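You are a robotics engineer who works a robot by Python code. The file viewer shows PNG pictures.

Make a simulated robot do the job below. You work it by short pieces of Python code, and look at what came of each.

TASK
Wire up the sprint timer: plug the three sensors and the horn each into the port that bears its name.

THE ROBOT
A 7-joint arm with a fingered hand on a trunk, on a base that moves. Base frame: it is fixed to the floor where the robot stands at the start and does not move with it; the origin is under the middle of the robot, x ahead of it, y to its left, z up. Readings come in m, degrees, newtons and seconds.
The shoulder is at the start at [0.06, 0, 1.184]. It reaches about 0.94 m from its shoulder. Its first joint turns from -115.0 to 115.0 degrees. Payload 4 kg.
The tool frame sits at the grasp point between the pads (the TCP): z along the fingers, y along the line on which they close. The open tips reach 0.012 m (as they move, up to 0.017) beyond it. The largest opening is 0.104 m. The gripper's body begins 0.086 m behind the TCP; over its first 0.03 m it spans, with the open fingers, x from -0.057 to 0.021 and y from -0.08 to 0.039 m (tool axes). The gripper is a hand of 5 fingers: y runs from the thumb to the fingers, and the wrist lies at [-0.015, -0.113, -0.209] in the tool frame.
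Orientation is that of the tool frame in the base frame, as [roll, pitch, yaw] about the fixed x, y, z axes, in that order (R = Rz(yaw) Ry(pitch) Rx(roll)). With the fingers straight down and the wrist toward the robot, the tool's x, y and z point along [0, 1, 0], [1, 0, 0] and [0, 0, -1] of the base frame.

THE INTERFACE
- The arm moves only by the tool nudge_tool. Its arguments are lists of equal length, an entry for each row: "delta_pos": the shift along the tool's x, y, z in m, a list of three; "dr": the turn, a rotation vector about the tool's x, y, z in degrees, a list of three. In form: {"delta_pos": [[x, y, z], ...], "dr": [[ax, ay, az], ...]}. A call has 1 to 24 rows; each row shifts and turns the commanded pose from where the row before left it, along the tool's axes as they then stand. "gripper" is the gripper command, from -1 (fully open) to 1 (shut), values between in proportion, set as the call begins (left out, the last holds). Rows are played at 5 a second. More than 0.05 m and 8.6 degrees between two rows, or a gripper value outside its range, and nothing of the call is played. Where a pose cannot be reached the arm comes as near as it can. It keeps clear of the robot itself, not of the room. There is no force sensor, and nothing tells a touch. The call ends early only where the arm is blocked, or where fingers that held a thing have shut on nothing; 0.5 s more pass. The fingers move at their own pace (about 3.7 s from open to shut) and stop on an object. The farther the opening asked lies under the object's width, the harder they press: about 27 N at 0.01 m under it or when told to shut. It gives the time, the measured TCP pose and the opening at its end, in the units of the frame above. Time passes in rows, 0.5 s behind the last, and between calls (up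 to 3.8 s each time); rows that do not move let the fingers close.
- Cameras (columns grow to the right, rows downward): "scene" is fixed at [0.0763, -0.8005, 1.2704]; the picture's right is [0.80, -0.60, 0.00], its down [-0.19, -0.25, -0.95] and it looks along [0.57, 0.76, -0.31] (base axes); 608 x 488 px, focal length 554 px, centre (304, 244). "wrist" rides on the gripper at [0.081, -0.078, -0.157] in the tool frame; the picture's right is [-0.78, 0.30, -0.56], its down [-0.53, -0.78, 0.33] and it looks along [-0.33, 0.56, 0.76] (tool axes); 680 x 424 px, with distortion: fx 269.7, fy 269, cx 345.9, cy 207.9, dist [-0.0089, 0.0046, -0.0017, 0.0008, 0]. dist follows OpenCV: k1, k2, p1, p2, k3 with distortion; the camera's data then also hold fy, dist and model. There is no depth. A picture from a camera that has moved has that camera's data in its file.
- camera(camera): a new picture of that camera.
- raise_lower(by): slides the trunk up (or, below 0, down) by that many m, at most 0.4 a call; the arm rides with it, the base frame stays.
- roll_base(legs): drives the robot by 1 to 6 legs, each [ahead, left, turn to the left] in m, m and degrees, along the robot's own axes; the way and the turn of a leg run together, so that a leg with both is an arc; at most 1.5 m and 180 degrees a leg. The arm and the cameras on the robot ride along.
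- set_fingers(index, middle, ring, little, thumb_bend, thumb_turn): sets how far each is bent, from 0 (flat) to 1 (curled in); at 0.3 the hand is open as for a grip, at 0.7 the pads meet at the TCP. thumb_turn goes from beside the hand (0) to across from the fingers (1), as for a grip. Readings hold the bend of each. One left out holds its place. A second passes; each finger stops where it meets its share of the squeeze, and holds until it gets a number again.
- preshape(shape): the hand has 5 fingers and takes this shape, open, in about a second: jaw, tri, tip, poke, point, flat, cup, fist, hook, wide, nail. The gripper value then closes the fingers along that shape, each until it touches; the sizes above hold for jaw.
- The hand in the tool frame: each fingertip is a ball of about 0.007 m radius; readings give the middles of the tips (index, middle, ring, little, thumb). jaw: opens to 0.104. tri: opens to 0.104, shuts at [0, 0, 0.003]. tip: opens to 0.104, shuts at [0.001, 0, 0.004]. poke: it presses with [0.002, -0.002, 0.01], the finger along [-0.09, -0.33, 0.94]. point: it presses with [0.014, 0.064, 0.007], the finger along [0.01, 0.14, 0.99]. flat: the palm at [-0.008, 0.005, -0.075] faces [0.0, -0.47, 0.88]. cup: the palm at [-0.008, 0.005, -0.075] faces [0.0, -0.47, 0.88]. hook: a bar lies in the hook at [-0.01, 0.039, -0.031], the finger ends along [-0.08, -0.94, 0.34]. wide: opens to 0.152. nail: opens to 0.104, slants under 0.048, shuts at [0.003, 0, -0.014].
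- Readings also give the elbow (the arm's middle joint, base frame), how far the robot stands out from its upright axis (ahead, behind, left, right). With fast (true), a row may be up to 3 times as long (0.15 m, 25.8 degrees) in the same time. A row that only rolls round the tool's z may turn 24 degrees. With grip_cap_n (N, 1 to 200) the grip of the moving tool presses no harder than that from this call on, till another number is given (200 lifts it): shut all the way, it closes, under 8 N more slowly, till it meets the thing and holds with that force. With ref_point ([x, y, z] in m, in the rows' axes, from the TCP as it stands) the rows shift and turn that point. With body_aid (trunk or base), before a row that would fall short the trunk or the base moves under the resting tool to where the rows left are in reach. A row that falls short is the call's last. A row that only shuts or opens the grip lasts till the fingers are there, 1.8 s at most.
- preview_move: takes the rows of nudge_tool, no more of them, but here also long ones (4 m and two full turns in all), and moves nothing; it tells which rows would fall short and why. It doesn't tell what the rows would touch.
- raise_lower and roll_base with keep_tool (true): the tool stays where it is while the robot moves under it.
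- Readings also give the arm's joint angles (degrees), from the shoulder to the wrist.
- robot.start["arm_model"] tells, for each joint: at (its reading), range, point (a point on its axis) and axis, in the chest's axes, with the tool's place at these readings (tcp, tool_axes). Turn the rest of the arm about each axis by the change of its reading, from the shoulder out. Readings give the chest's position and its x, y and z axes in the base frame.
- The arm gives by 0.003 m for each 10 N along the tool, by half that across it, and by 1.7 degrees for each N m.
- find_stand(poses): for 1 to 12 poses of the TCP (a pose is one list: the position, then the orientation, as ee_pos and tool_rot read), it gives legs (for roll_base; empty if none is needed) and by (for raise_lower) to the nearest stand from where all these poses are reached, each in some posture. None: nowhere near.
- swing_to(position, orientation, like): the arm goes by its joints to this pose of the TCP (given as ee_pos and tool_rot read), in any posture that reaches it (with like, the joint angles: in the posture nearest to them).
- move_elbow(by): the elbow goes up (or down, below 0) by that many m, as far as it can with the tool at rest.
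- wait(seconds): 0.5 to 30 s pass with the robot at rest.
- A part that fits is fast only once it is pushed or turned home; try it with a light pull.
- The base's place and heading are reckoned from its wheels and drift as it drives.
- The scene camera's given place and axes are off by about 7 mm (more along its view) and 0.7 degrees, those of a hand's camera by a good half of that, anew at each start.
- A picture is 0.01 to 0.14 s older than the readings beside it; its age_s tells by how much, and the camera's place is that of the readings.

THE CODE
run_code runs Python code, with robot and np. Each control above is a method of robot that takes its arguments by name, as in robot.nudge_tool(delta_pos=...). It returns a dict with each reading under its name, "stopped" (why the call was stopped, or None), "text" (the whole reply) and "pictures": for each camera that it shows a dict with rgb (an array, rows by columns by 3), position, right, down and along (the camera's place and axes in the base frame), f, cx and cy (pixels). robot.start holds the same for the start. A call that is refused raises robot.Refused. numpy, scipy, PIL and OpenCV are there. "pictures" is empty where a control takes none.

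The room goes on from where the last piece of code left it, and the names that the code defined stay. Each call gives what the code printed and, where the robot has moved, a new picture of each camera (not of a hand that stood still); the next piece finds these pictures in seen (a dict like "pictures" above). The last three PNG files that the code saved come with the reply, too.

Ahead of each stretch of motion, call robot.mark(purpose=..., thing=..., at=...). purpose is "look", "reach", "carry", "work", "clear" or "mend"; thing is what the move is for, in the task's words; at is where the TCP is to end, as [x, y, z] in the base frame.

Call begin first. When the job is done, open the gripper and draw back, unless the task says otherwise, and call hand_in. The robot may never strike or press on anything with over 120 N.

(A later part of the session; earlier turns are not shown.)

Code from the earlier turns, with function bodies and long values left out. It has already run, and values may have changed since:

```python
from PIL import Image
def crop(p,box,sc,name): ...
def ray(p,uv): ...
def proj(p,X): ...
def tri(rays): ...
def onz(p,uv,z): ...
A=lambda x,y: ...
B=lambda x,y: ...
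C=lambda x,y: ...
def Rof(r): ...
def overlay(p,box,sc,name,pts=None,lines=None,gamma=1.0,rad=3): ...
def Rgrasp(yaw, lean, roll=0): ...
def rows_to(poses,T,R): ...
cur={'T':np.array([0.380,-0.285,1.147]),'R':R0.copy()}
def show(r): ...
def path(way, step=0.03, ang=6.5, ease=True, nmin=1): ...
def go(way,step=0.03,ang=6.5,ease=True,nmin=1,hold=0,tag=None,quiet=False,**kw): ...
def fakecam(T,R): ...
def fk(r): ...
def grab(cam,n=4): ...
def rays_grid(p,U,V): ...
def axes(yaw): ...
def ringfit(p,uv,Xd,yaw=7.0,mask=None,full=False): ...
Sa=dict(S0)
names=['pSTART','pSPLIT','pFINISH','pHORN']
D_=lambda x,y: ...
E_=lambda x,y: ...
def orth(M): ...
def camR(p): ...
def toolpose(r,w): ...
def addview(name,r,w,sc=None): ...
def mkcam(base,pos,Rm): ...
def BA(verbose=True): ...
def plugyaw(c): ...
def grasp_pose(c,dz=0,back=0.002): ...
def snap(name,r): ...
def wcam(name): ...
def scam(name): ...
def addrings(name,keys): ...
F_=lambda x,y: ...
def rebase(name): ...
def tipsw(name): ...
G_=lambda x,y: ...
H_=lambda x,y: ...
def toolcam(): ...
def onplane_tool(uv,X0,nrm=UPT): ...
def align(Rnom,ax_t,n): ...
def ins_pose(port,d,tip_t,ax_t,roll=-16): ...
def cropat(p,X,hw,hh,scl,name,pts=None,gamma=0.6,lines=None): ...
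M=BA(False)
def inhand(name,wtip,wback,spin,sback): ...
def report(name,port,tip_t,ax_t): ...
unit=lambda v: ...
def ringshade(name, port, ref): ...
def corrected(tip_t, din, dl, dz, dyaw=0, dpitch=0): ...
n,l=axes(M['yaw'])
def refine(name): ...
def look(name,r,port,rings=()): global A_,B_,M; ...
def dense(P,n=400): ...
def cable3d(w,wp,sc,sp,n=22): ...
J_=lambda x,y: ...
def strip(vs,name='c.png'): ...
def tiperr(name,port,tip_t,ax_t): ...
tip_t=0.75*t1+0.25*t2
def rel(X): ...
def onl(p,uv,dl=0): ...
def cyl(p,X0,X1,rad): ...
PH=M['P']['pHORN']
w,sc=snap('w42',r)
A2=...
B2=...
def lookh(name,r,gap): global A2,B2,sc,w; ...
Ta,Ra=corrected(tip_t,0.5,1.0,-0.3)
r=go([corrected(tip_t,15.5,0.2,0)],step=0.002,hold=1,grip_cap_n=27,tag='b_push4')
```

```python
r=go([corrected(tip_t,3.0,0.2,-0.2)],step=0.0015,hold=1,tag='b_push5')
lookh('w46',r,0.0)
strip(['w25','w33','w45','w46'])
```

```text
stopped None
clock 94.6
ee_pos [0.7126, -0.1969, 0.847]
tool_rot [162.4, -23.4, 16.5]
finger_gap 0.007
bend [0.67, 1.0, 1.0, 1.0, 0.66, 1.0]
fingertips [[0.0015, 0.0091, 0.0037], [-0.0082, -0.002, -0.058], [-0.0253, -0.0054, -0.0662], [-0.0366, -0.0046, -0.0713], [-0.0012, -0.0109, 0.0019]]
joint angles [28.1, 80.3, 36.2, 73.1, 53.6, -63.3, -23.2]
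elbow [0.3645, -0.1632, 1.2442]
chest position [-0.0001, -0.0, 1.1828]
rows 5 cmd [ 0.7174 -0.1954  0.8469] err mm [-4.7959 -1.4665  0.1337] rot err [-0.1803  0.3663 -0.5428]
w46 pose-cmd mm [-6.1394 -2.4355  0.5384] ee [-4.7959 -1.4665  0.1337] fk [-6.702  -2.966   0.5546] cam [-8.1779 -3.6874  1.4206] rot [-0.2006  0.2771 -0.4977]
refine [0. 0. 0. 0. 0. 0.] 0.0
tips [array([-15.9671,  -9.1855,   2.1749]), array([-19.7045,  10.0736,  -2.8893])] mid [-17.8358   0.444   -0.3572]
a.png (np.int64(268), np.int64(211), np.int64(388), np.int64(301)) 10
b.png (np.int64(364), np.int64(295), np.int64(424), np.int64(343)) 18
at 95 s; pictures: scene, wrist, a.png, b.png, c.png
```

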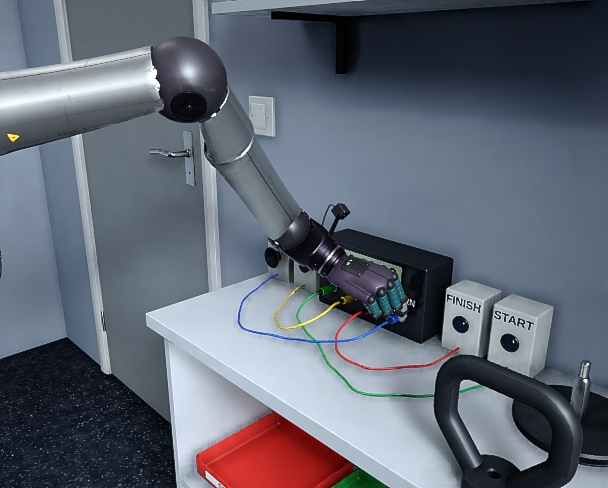

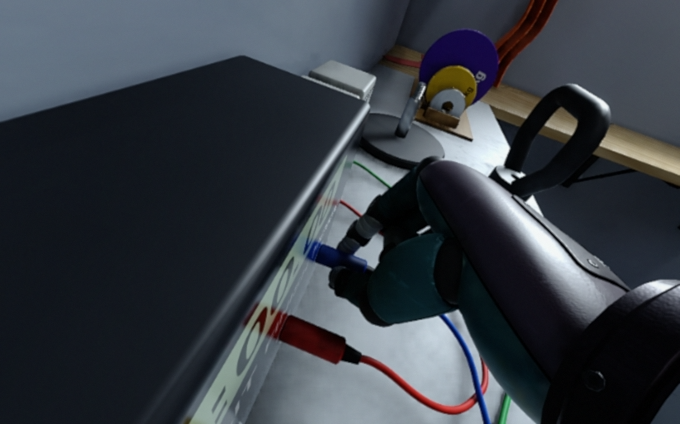

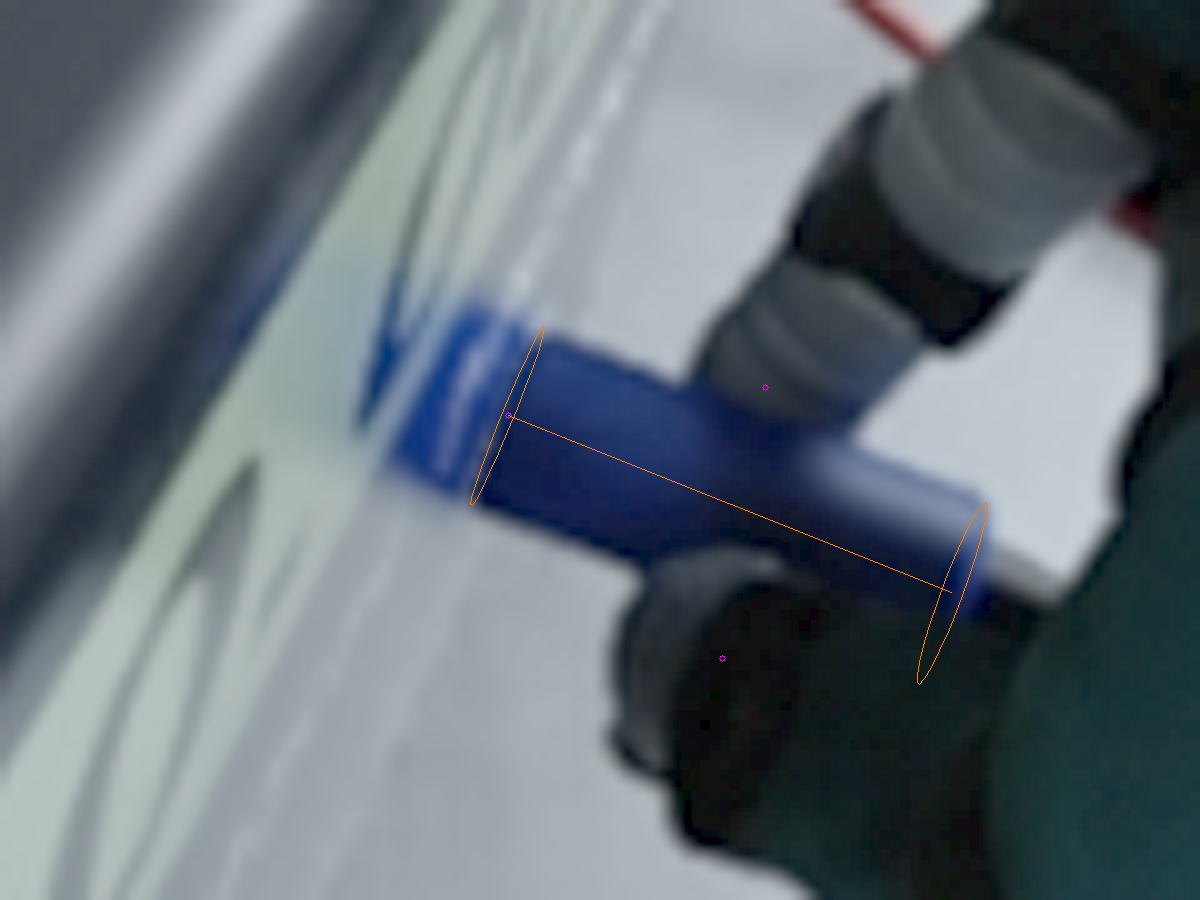

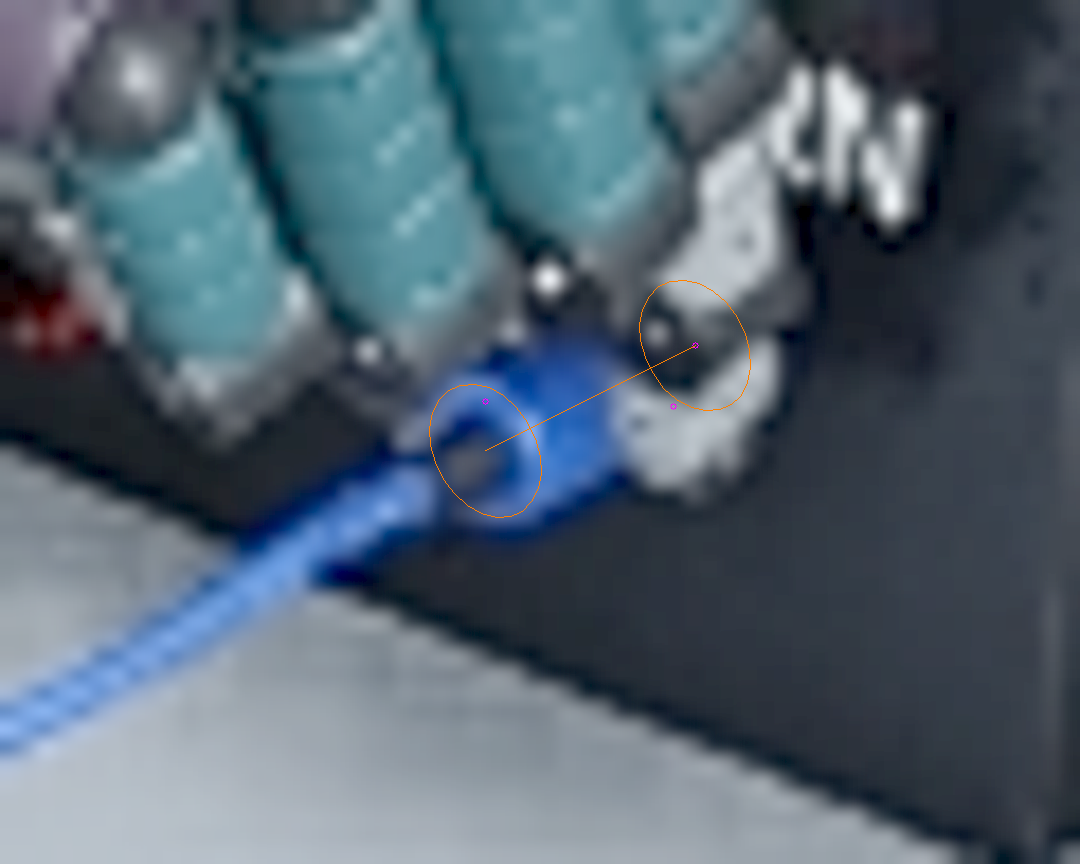

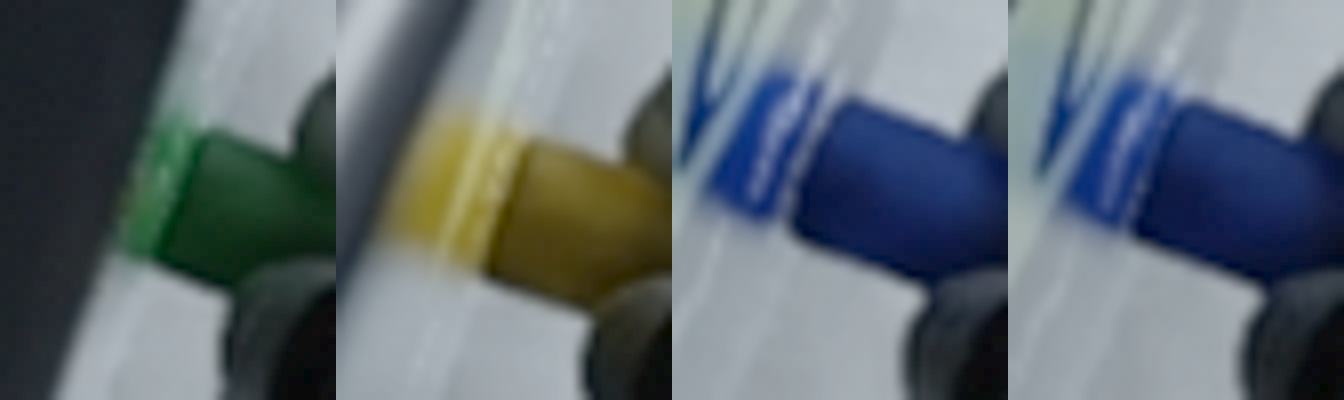

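```python
r=go([corrected(tip_t,-10.3,-0.4,0)],step=0.003,hold=1,tag='b_pull')
lookh('w47',r,0.0)
strip(['w35','w45','w46','w47'])
```

```text
stopped None
clock 95.9
ee_pos [0.7095, -0.198, 0.8477]
tool_rot [162.4, -23.8, 17.1]
finger_gap 0.007
bend [0.67, 1.0, 1.0, 1.0, 0.66, 1.0]
fingertips [[0.0015, 0.0091, 0.0037], [-0.0082, -0.002, -0.058], [-0.0253, -0.0054, -0.0662], [-0.0366, -0.0046, -0.0713], [0.0014, -0.0117, 0.0015]]
joint angles [28.6, 79.8, 35.9, 74.8, 52.6, -63.2, -21.8]
elbow [0.3644, -0.1666, 1.2446]
chest position [0.0027, 0.0007, 1.1833]
rows 6 cmd [ 0.7072 -0.1972  0.8469] err mm [ 2.2562 -0.7817  0.8337] rot err [-0.0648 -0.0171  0.0569]
w47 pose-cmd mm [ 1.6445 -0.2686  0.1046] ee [ 2.2562 -0.7817  0.8337] fk [ 0.6441  0.5041 -0.6136] cam [ 2.0192 -0.4662 -0.2788] rot [-0.0774 -0.0241  0.0458]
refine [0. 0. 0. 0. 0. 0.] 0.0
tips [array([-18.1721,  -8.4567,   1.7454]), array([-19.9158,  12.0222,  -2.1357])] mid [-19.044    1.7827  -0.1952]
a.png (np.int64(266), np.int64(209), np.int64(386), np.int64(299)) 10
b.png (np.int64(364), np.int64(295), np.int64(424), np.int64(343)) 18
at 96 s; pictures: scene, wrist, a.png, b.png, c.png
```

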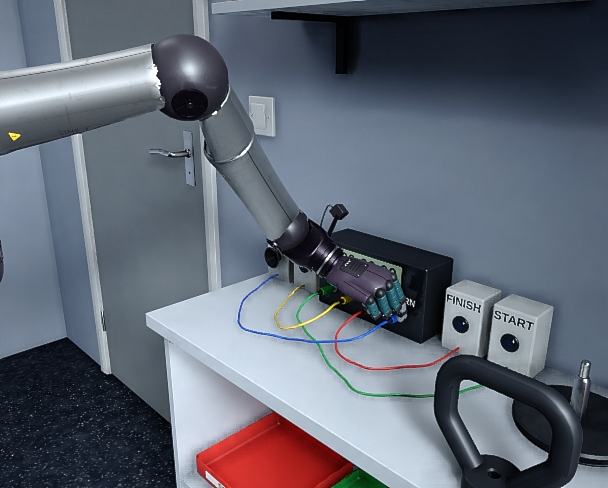

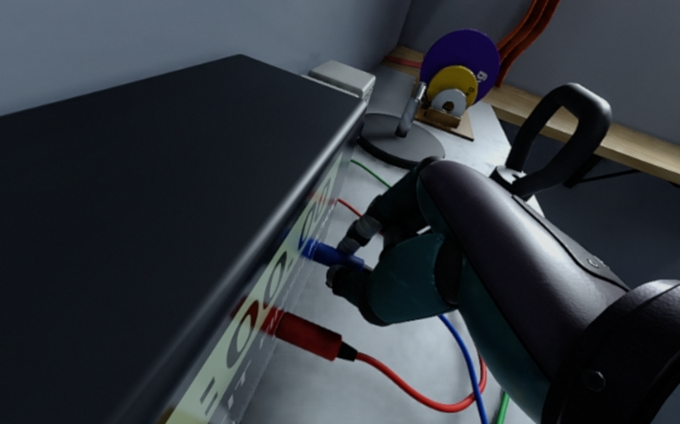

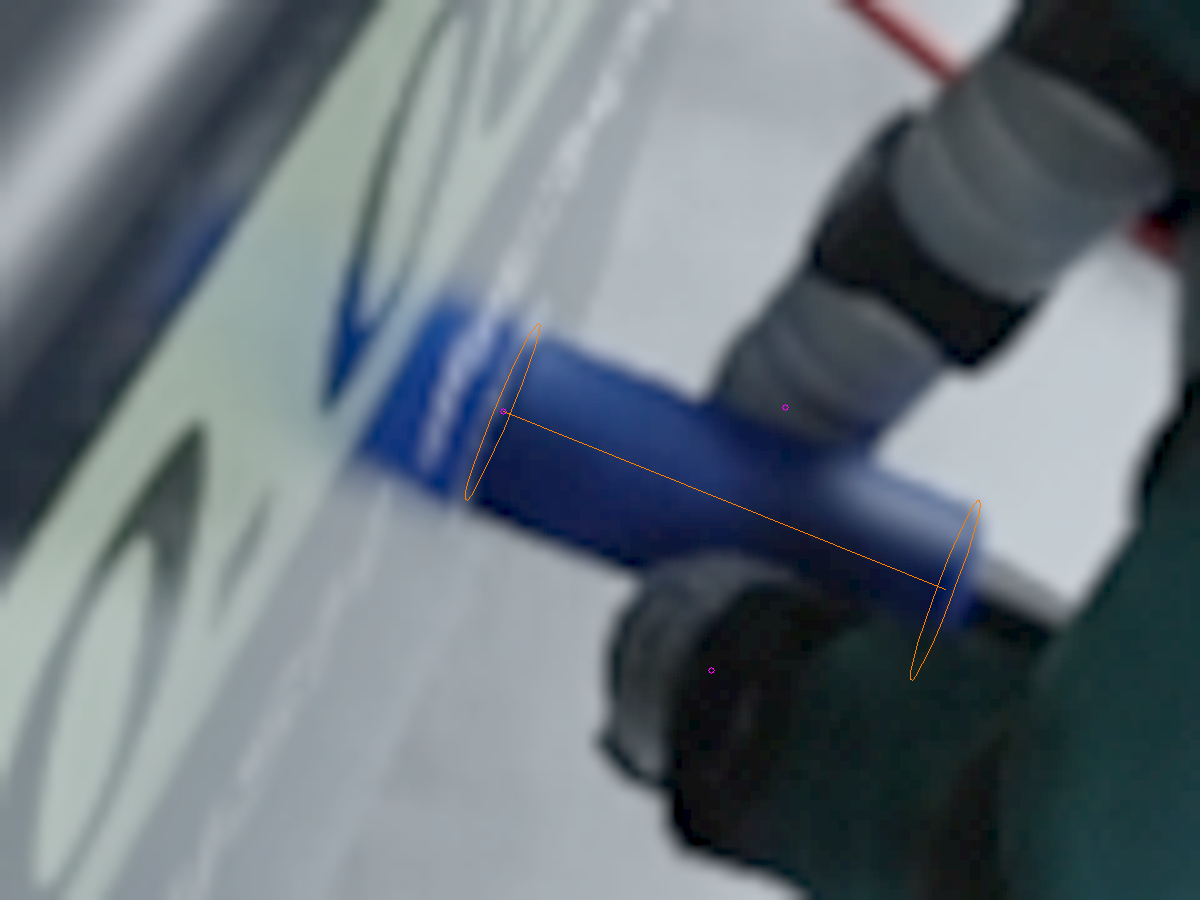

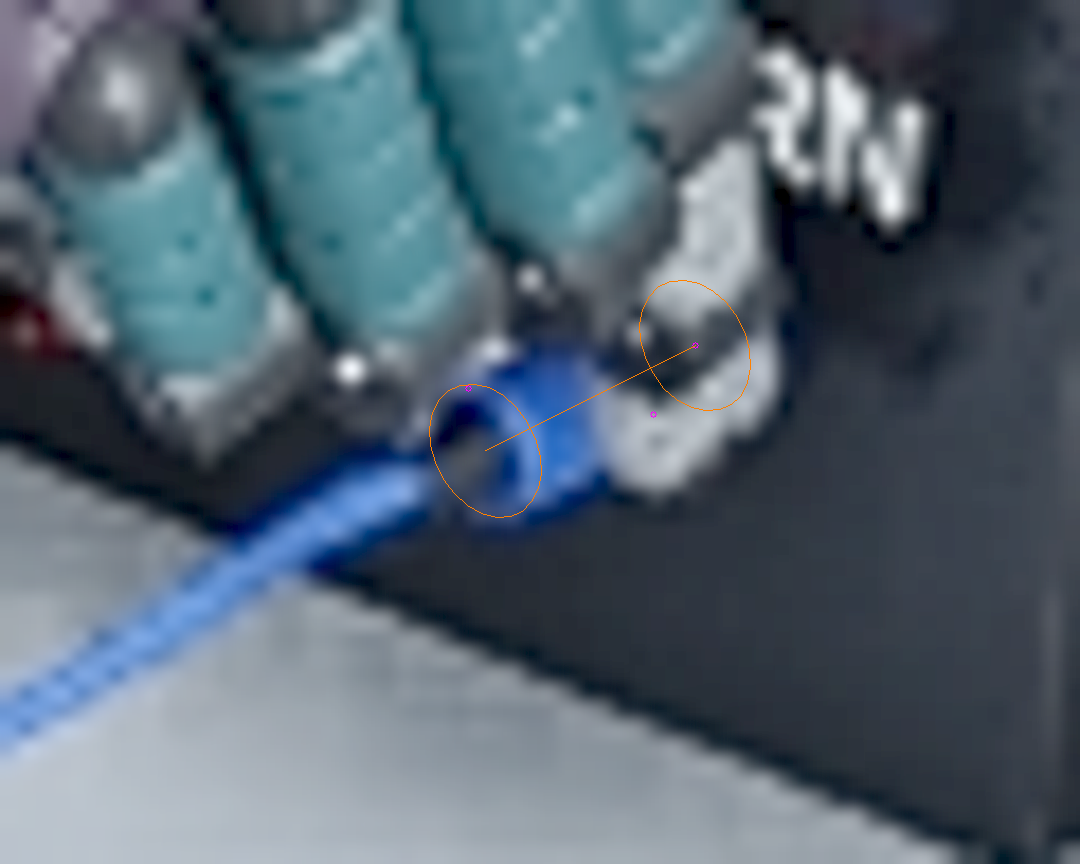

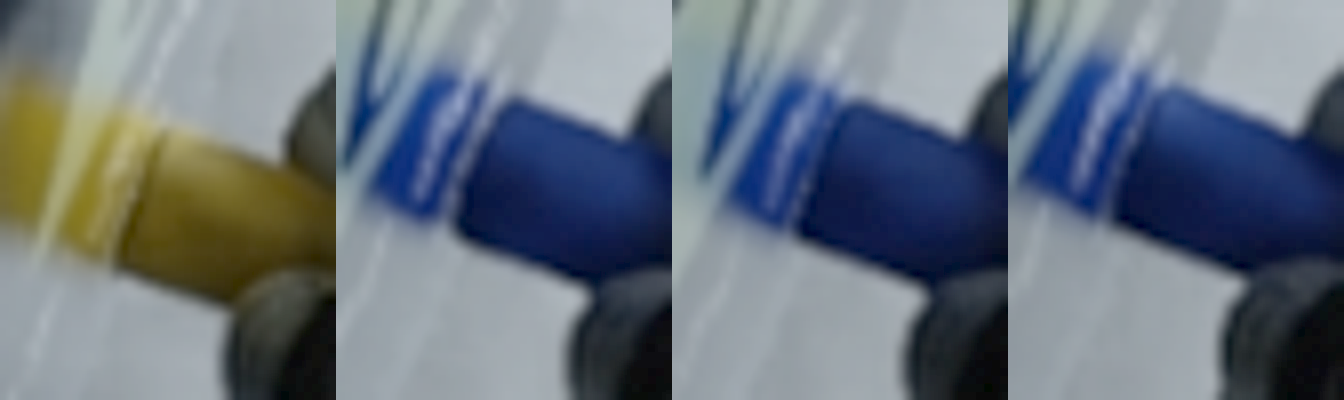

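```python
Tf=np.array([0.55,-0.12,0.975]);Rf=Rgrasp(15,25,-6)
robot.mark(purpose='clear',thing='horn plug (blue)',at=Tf.tolist())
r=go([corrected(tip_t,2.0,0,0)],hold=1,gripper=0.42,tag='b_open2',quiet=True)
assert r['finger_gap']>0.02 and r['stopped'] is None
zt=cur['R'][:,2]
r=go([(cur['T']-0.04*zt,cur['R'])],step=0.016,tag='b_up',quiet=True)
assert r['stopped'] is None
r=go([(Tf,Rf)],step=0.025,ang=4,hold=1,gripper=-1,grip_cap_n=200,tag='end')
w,sc=snap('w48',r)
L=lambda p:sum([cyl(p,M['P'][k],M['P'][k]-0.033*n,0.0066)[1:2] for k in names],[])
mid=(M['P']['pSPLIT']+M['P']['pFINISH'])/2-0.015*n
cropat(w,mid,110,110,5,'a.png',None,gamma=0.8,lines=L(w))
cropat(sc,mid,60,35,10,'b.png',None,gamma=0.8,lines=L(sc))
d=np.abs(sc['f32']/sc['f32'].mean()-Sa['f32']/Sa['f32'].mean()).mean(2)
Image.fromarray(np.clip(d*300,0,255).astype(np.uint8)).crop((130,180,608,488)).resize((956,616)).save('c.png')
```

```text
stopped None
clock 100.7
ee_pos [0.5492, -0.1207, 0.9781]
tool_rot [173.3, -24.9, 17.9]
finger_gap 0.1043
bend [0.3, 0.93, 0.95, 0.97, 0.33, 0.97]
fingertips [[0.0001, 0.0588, 0.0022], [-0.0095, -0.0047, -0.0472], [-0.0248, -0.0071, -0.0556], [-0.0364, -0.0088, -0.0618], [0.0003, -0.0595, 0.0024]]
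joint angles [44.5, 50.0, 49.7, 118.6, 61.6, -63.1, -14.6]
elbow [0.2497, -0.1892, 1.4078]
chest position [0.0027, 0.0011, 1.1822]
rows 10 cmd [ 0.55  -0.12   0.975] err mm [-0.8 -0.7  3.1] rot err [-0.0592 -0.0677  0.0737]
w48 pose-cmd mm [-0.5326 -0.7487  2.4494] ee [-0.8 -0.7  3.1] fk [ 0.1382 -0.0736  1.6622] cam [-1.105  -2.0394  2.3633] rot [-0.0591 -0.0611  0.0892]
a.png (np.int64(98), np.int64(132), np.int64(318), np.int64(352)) 5
b.png (np.int64(301), np.int64(267), np.int64(421), np.int64(337)) 10
at 101 s; pictures: scene, wrist, a.png, b.png, c.png
```

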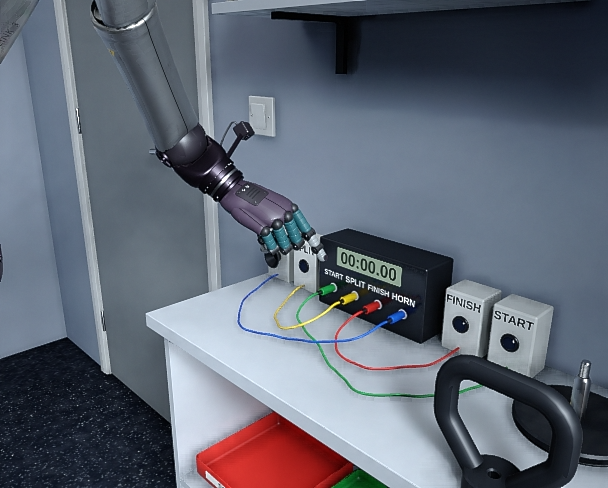

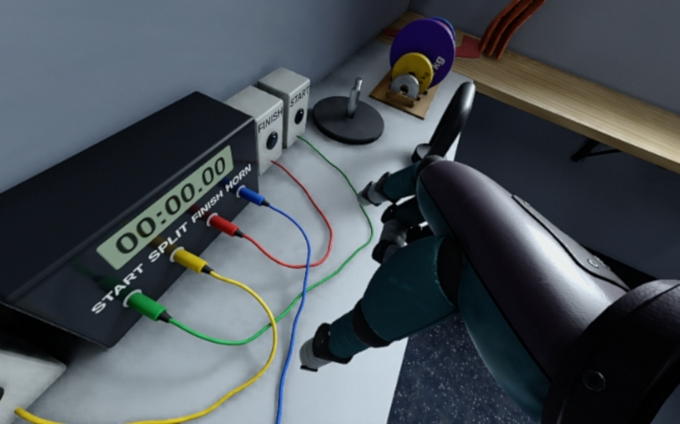

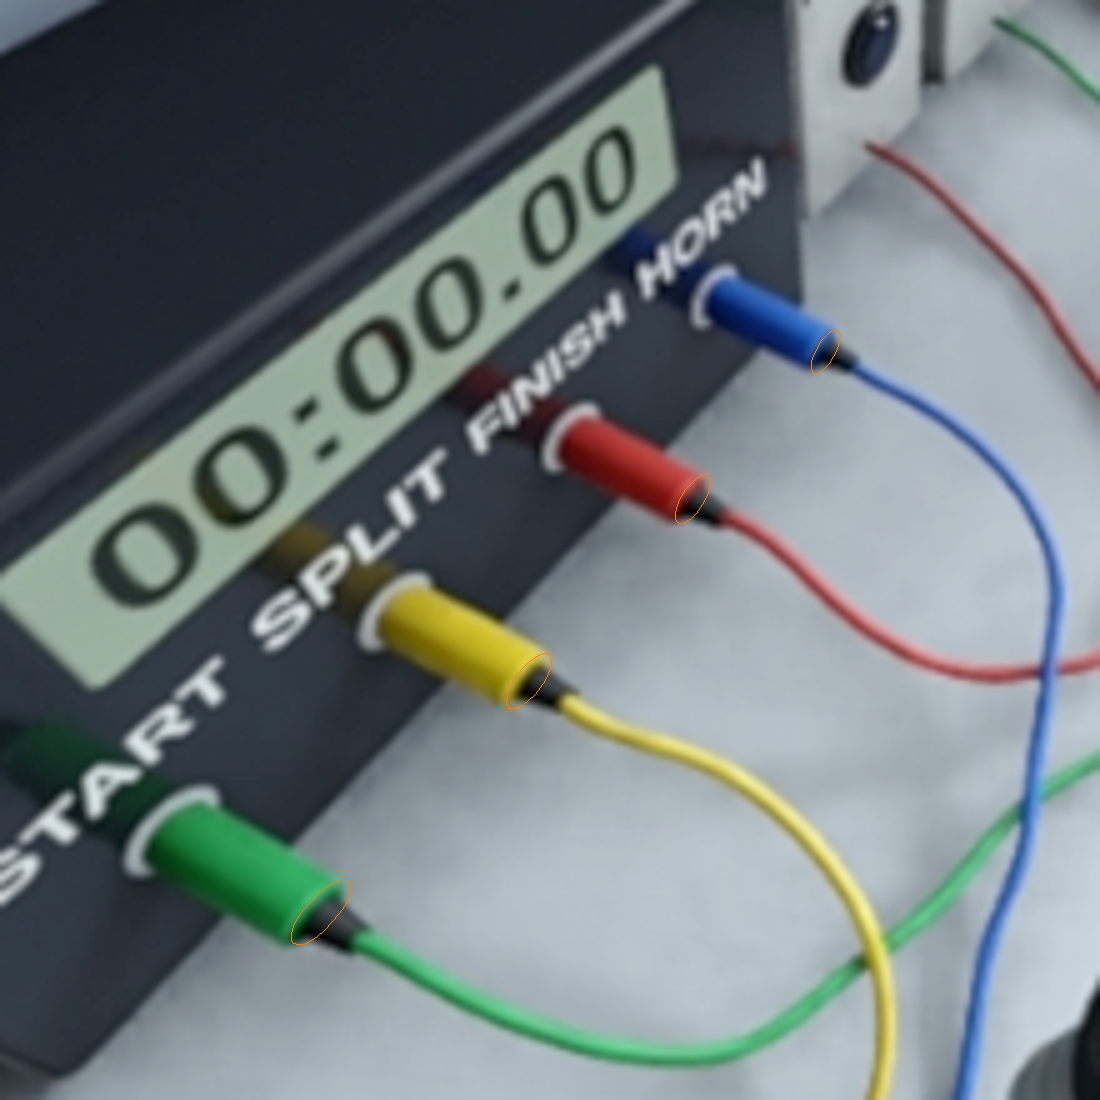

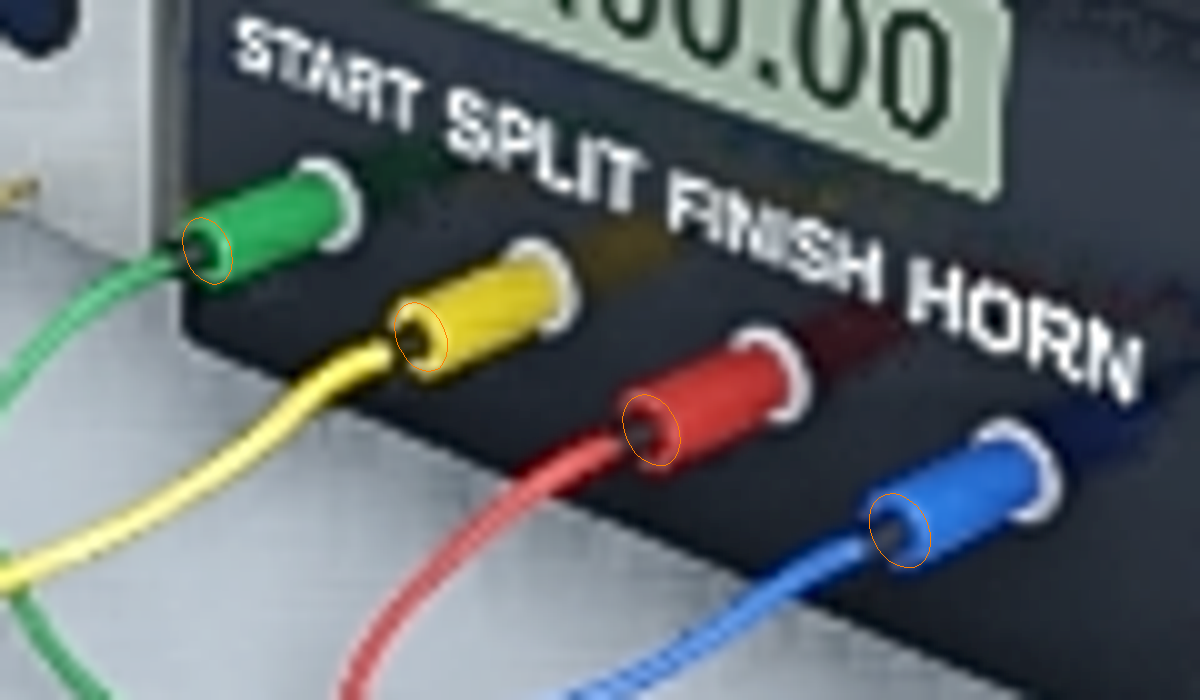

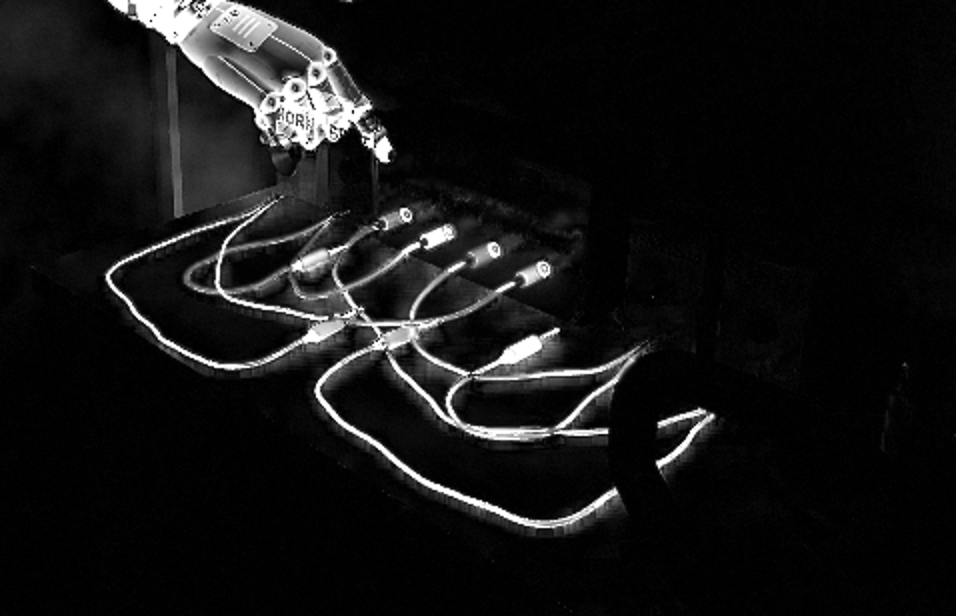

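Request:
hand_in()

```text
Handed in.
```

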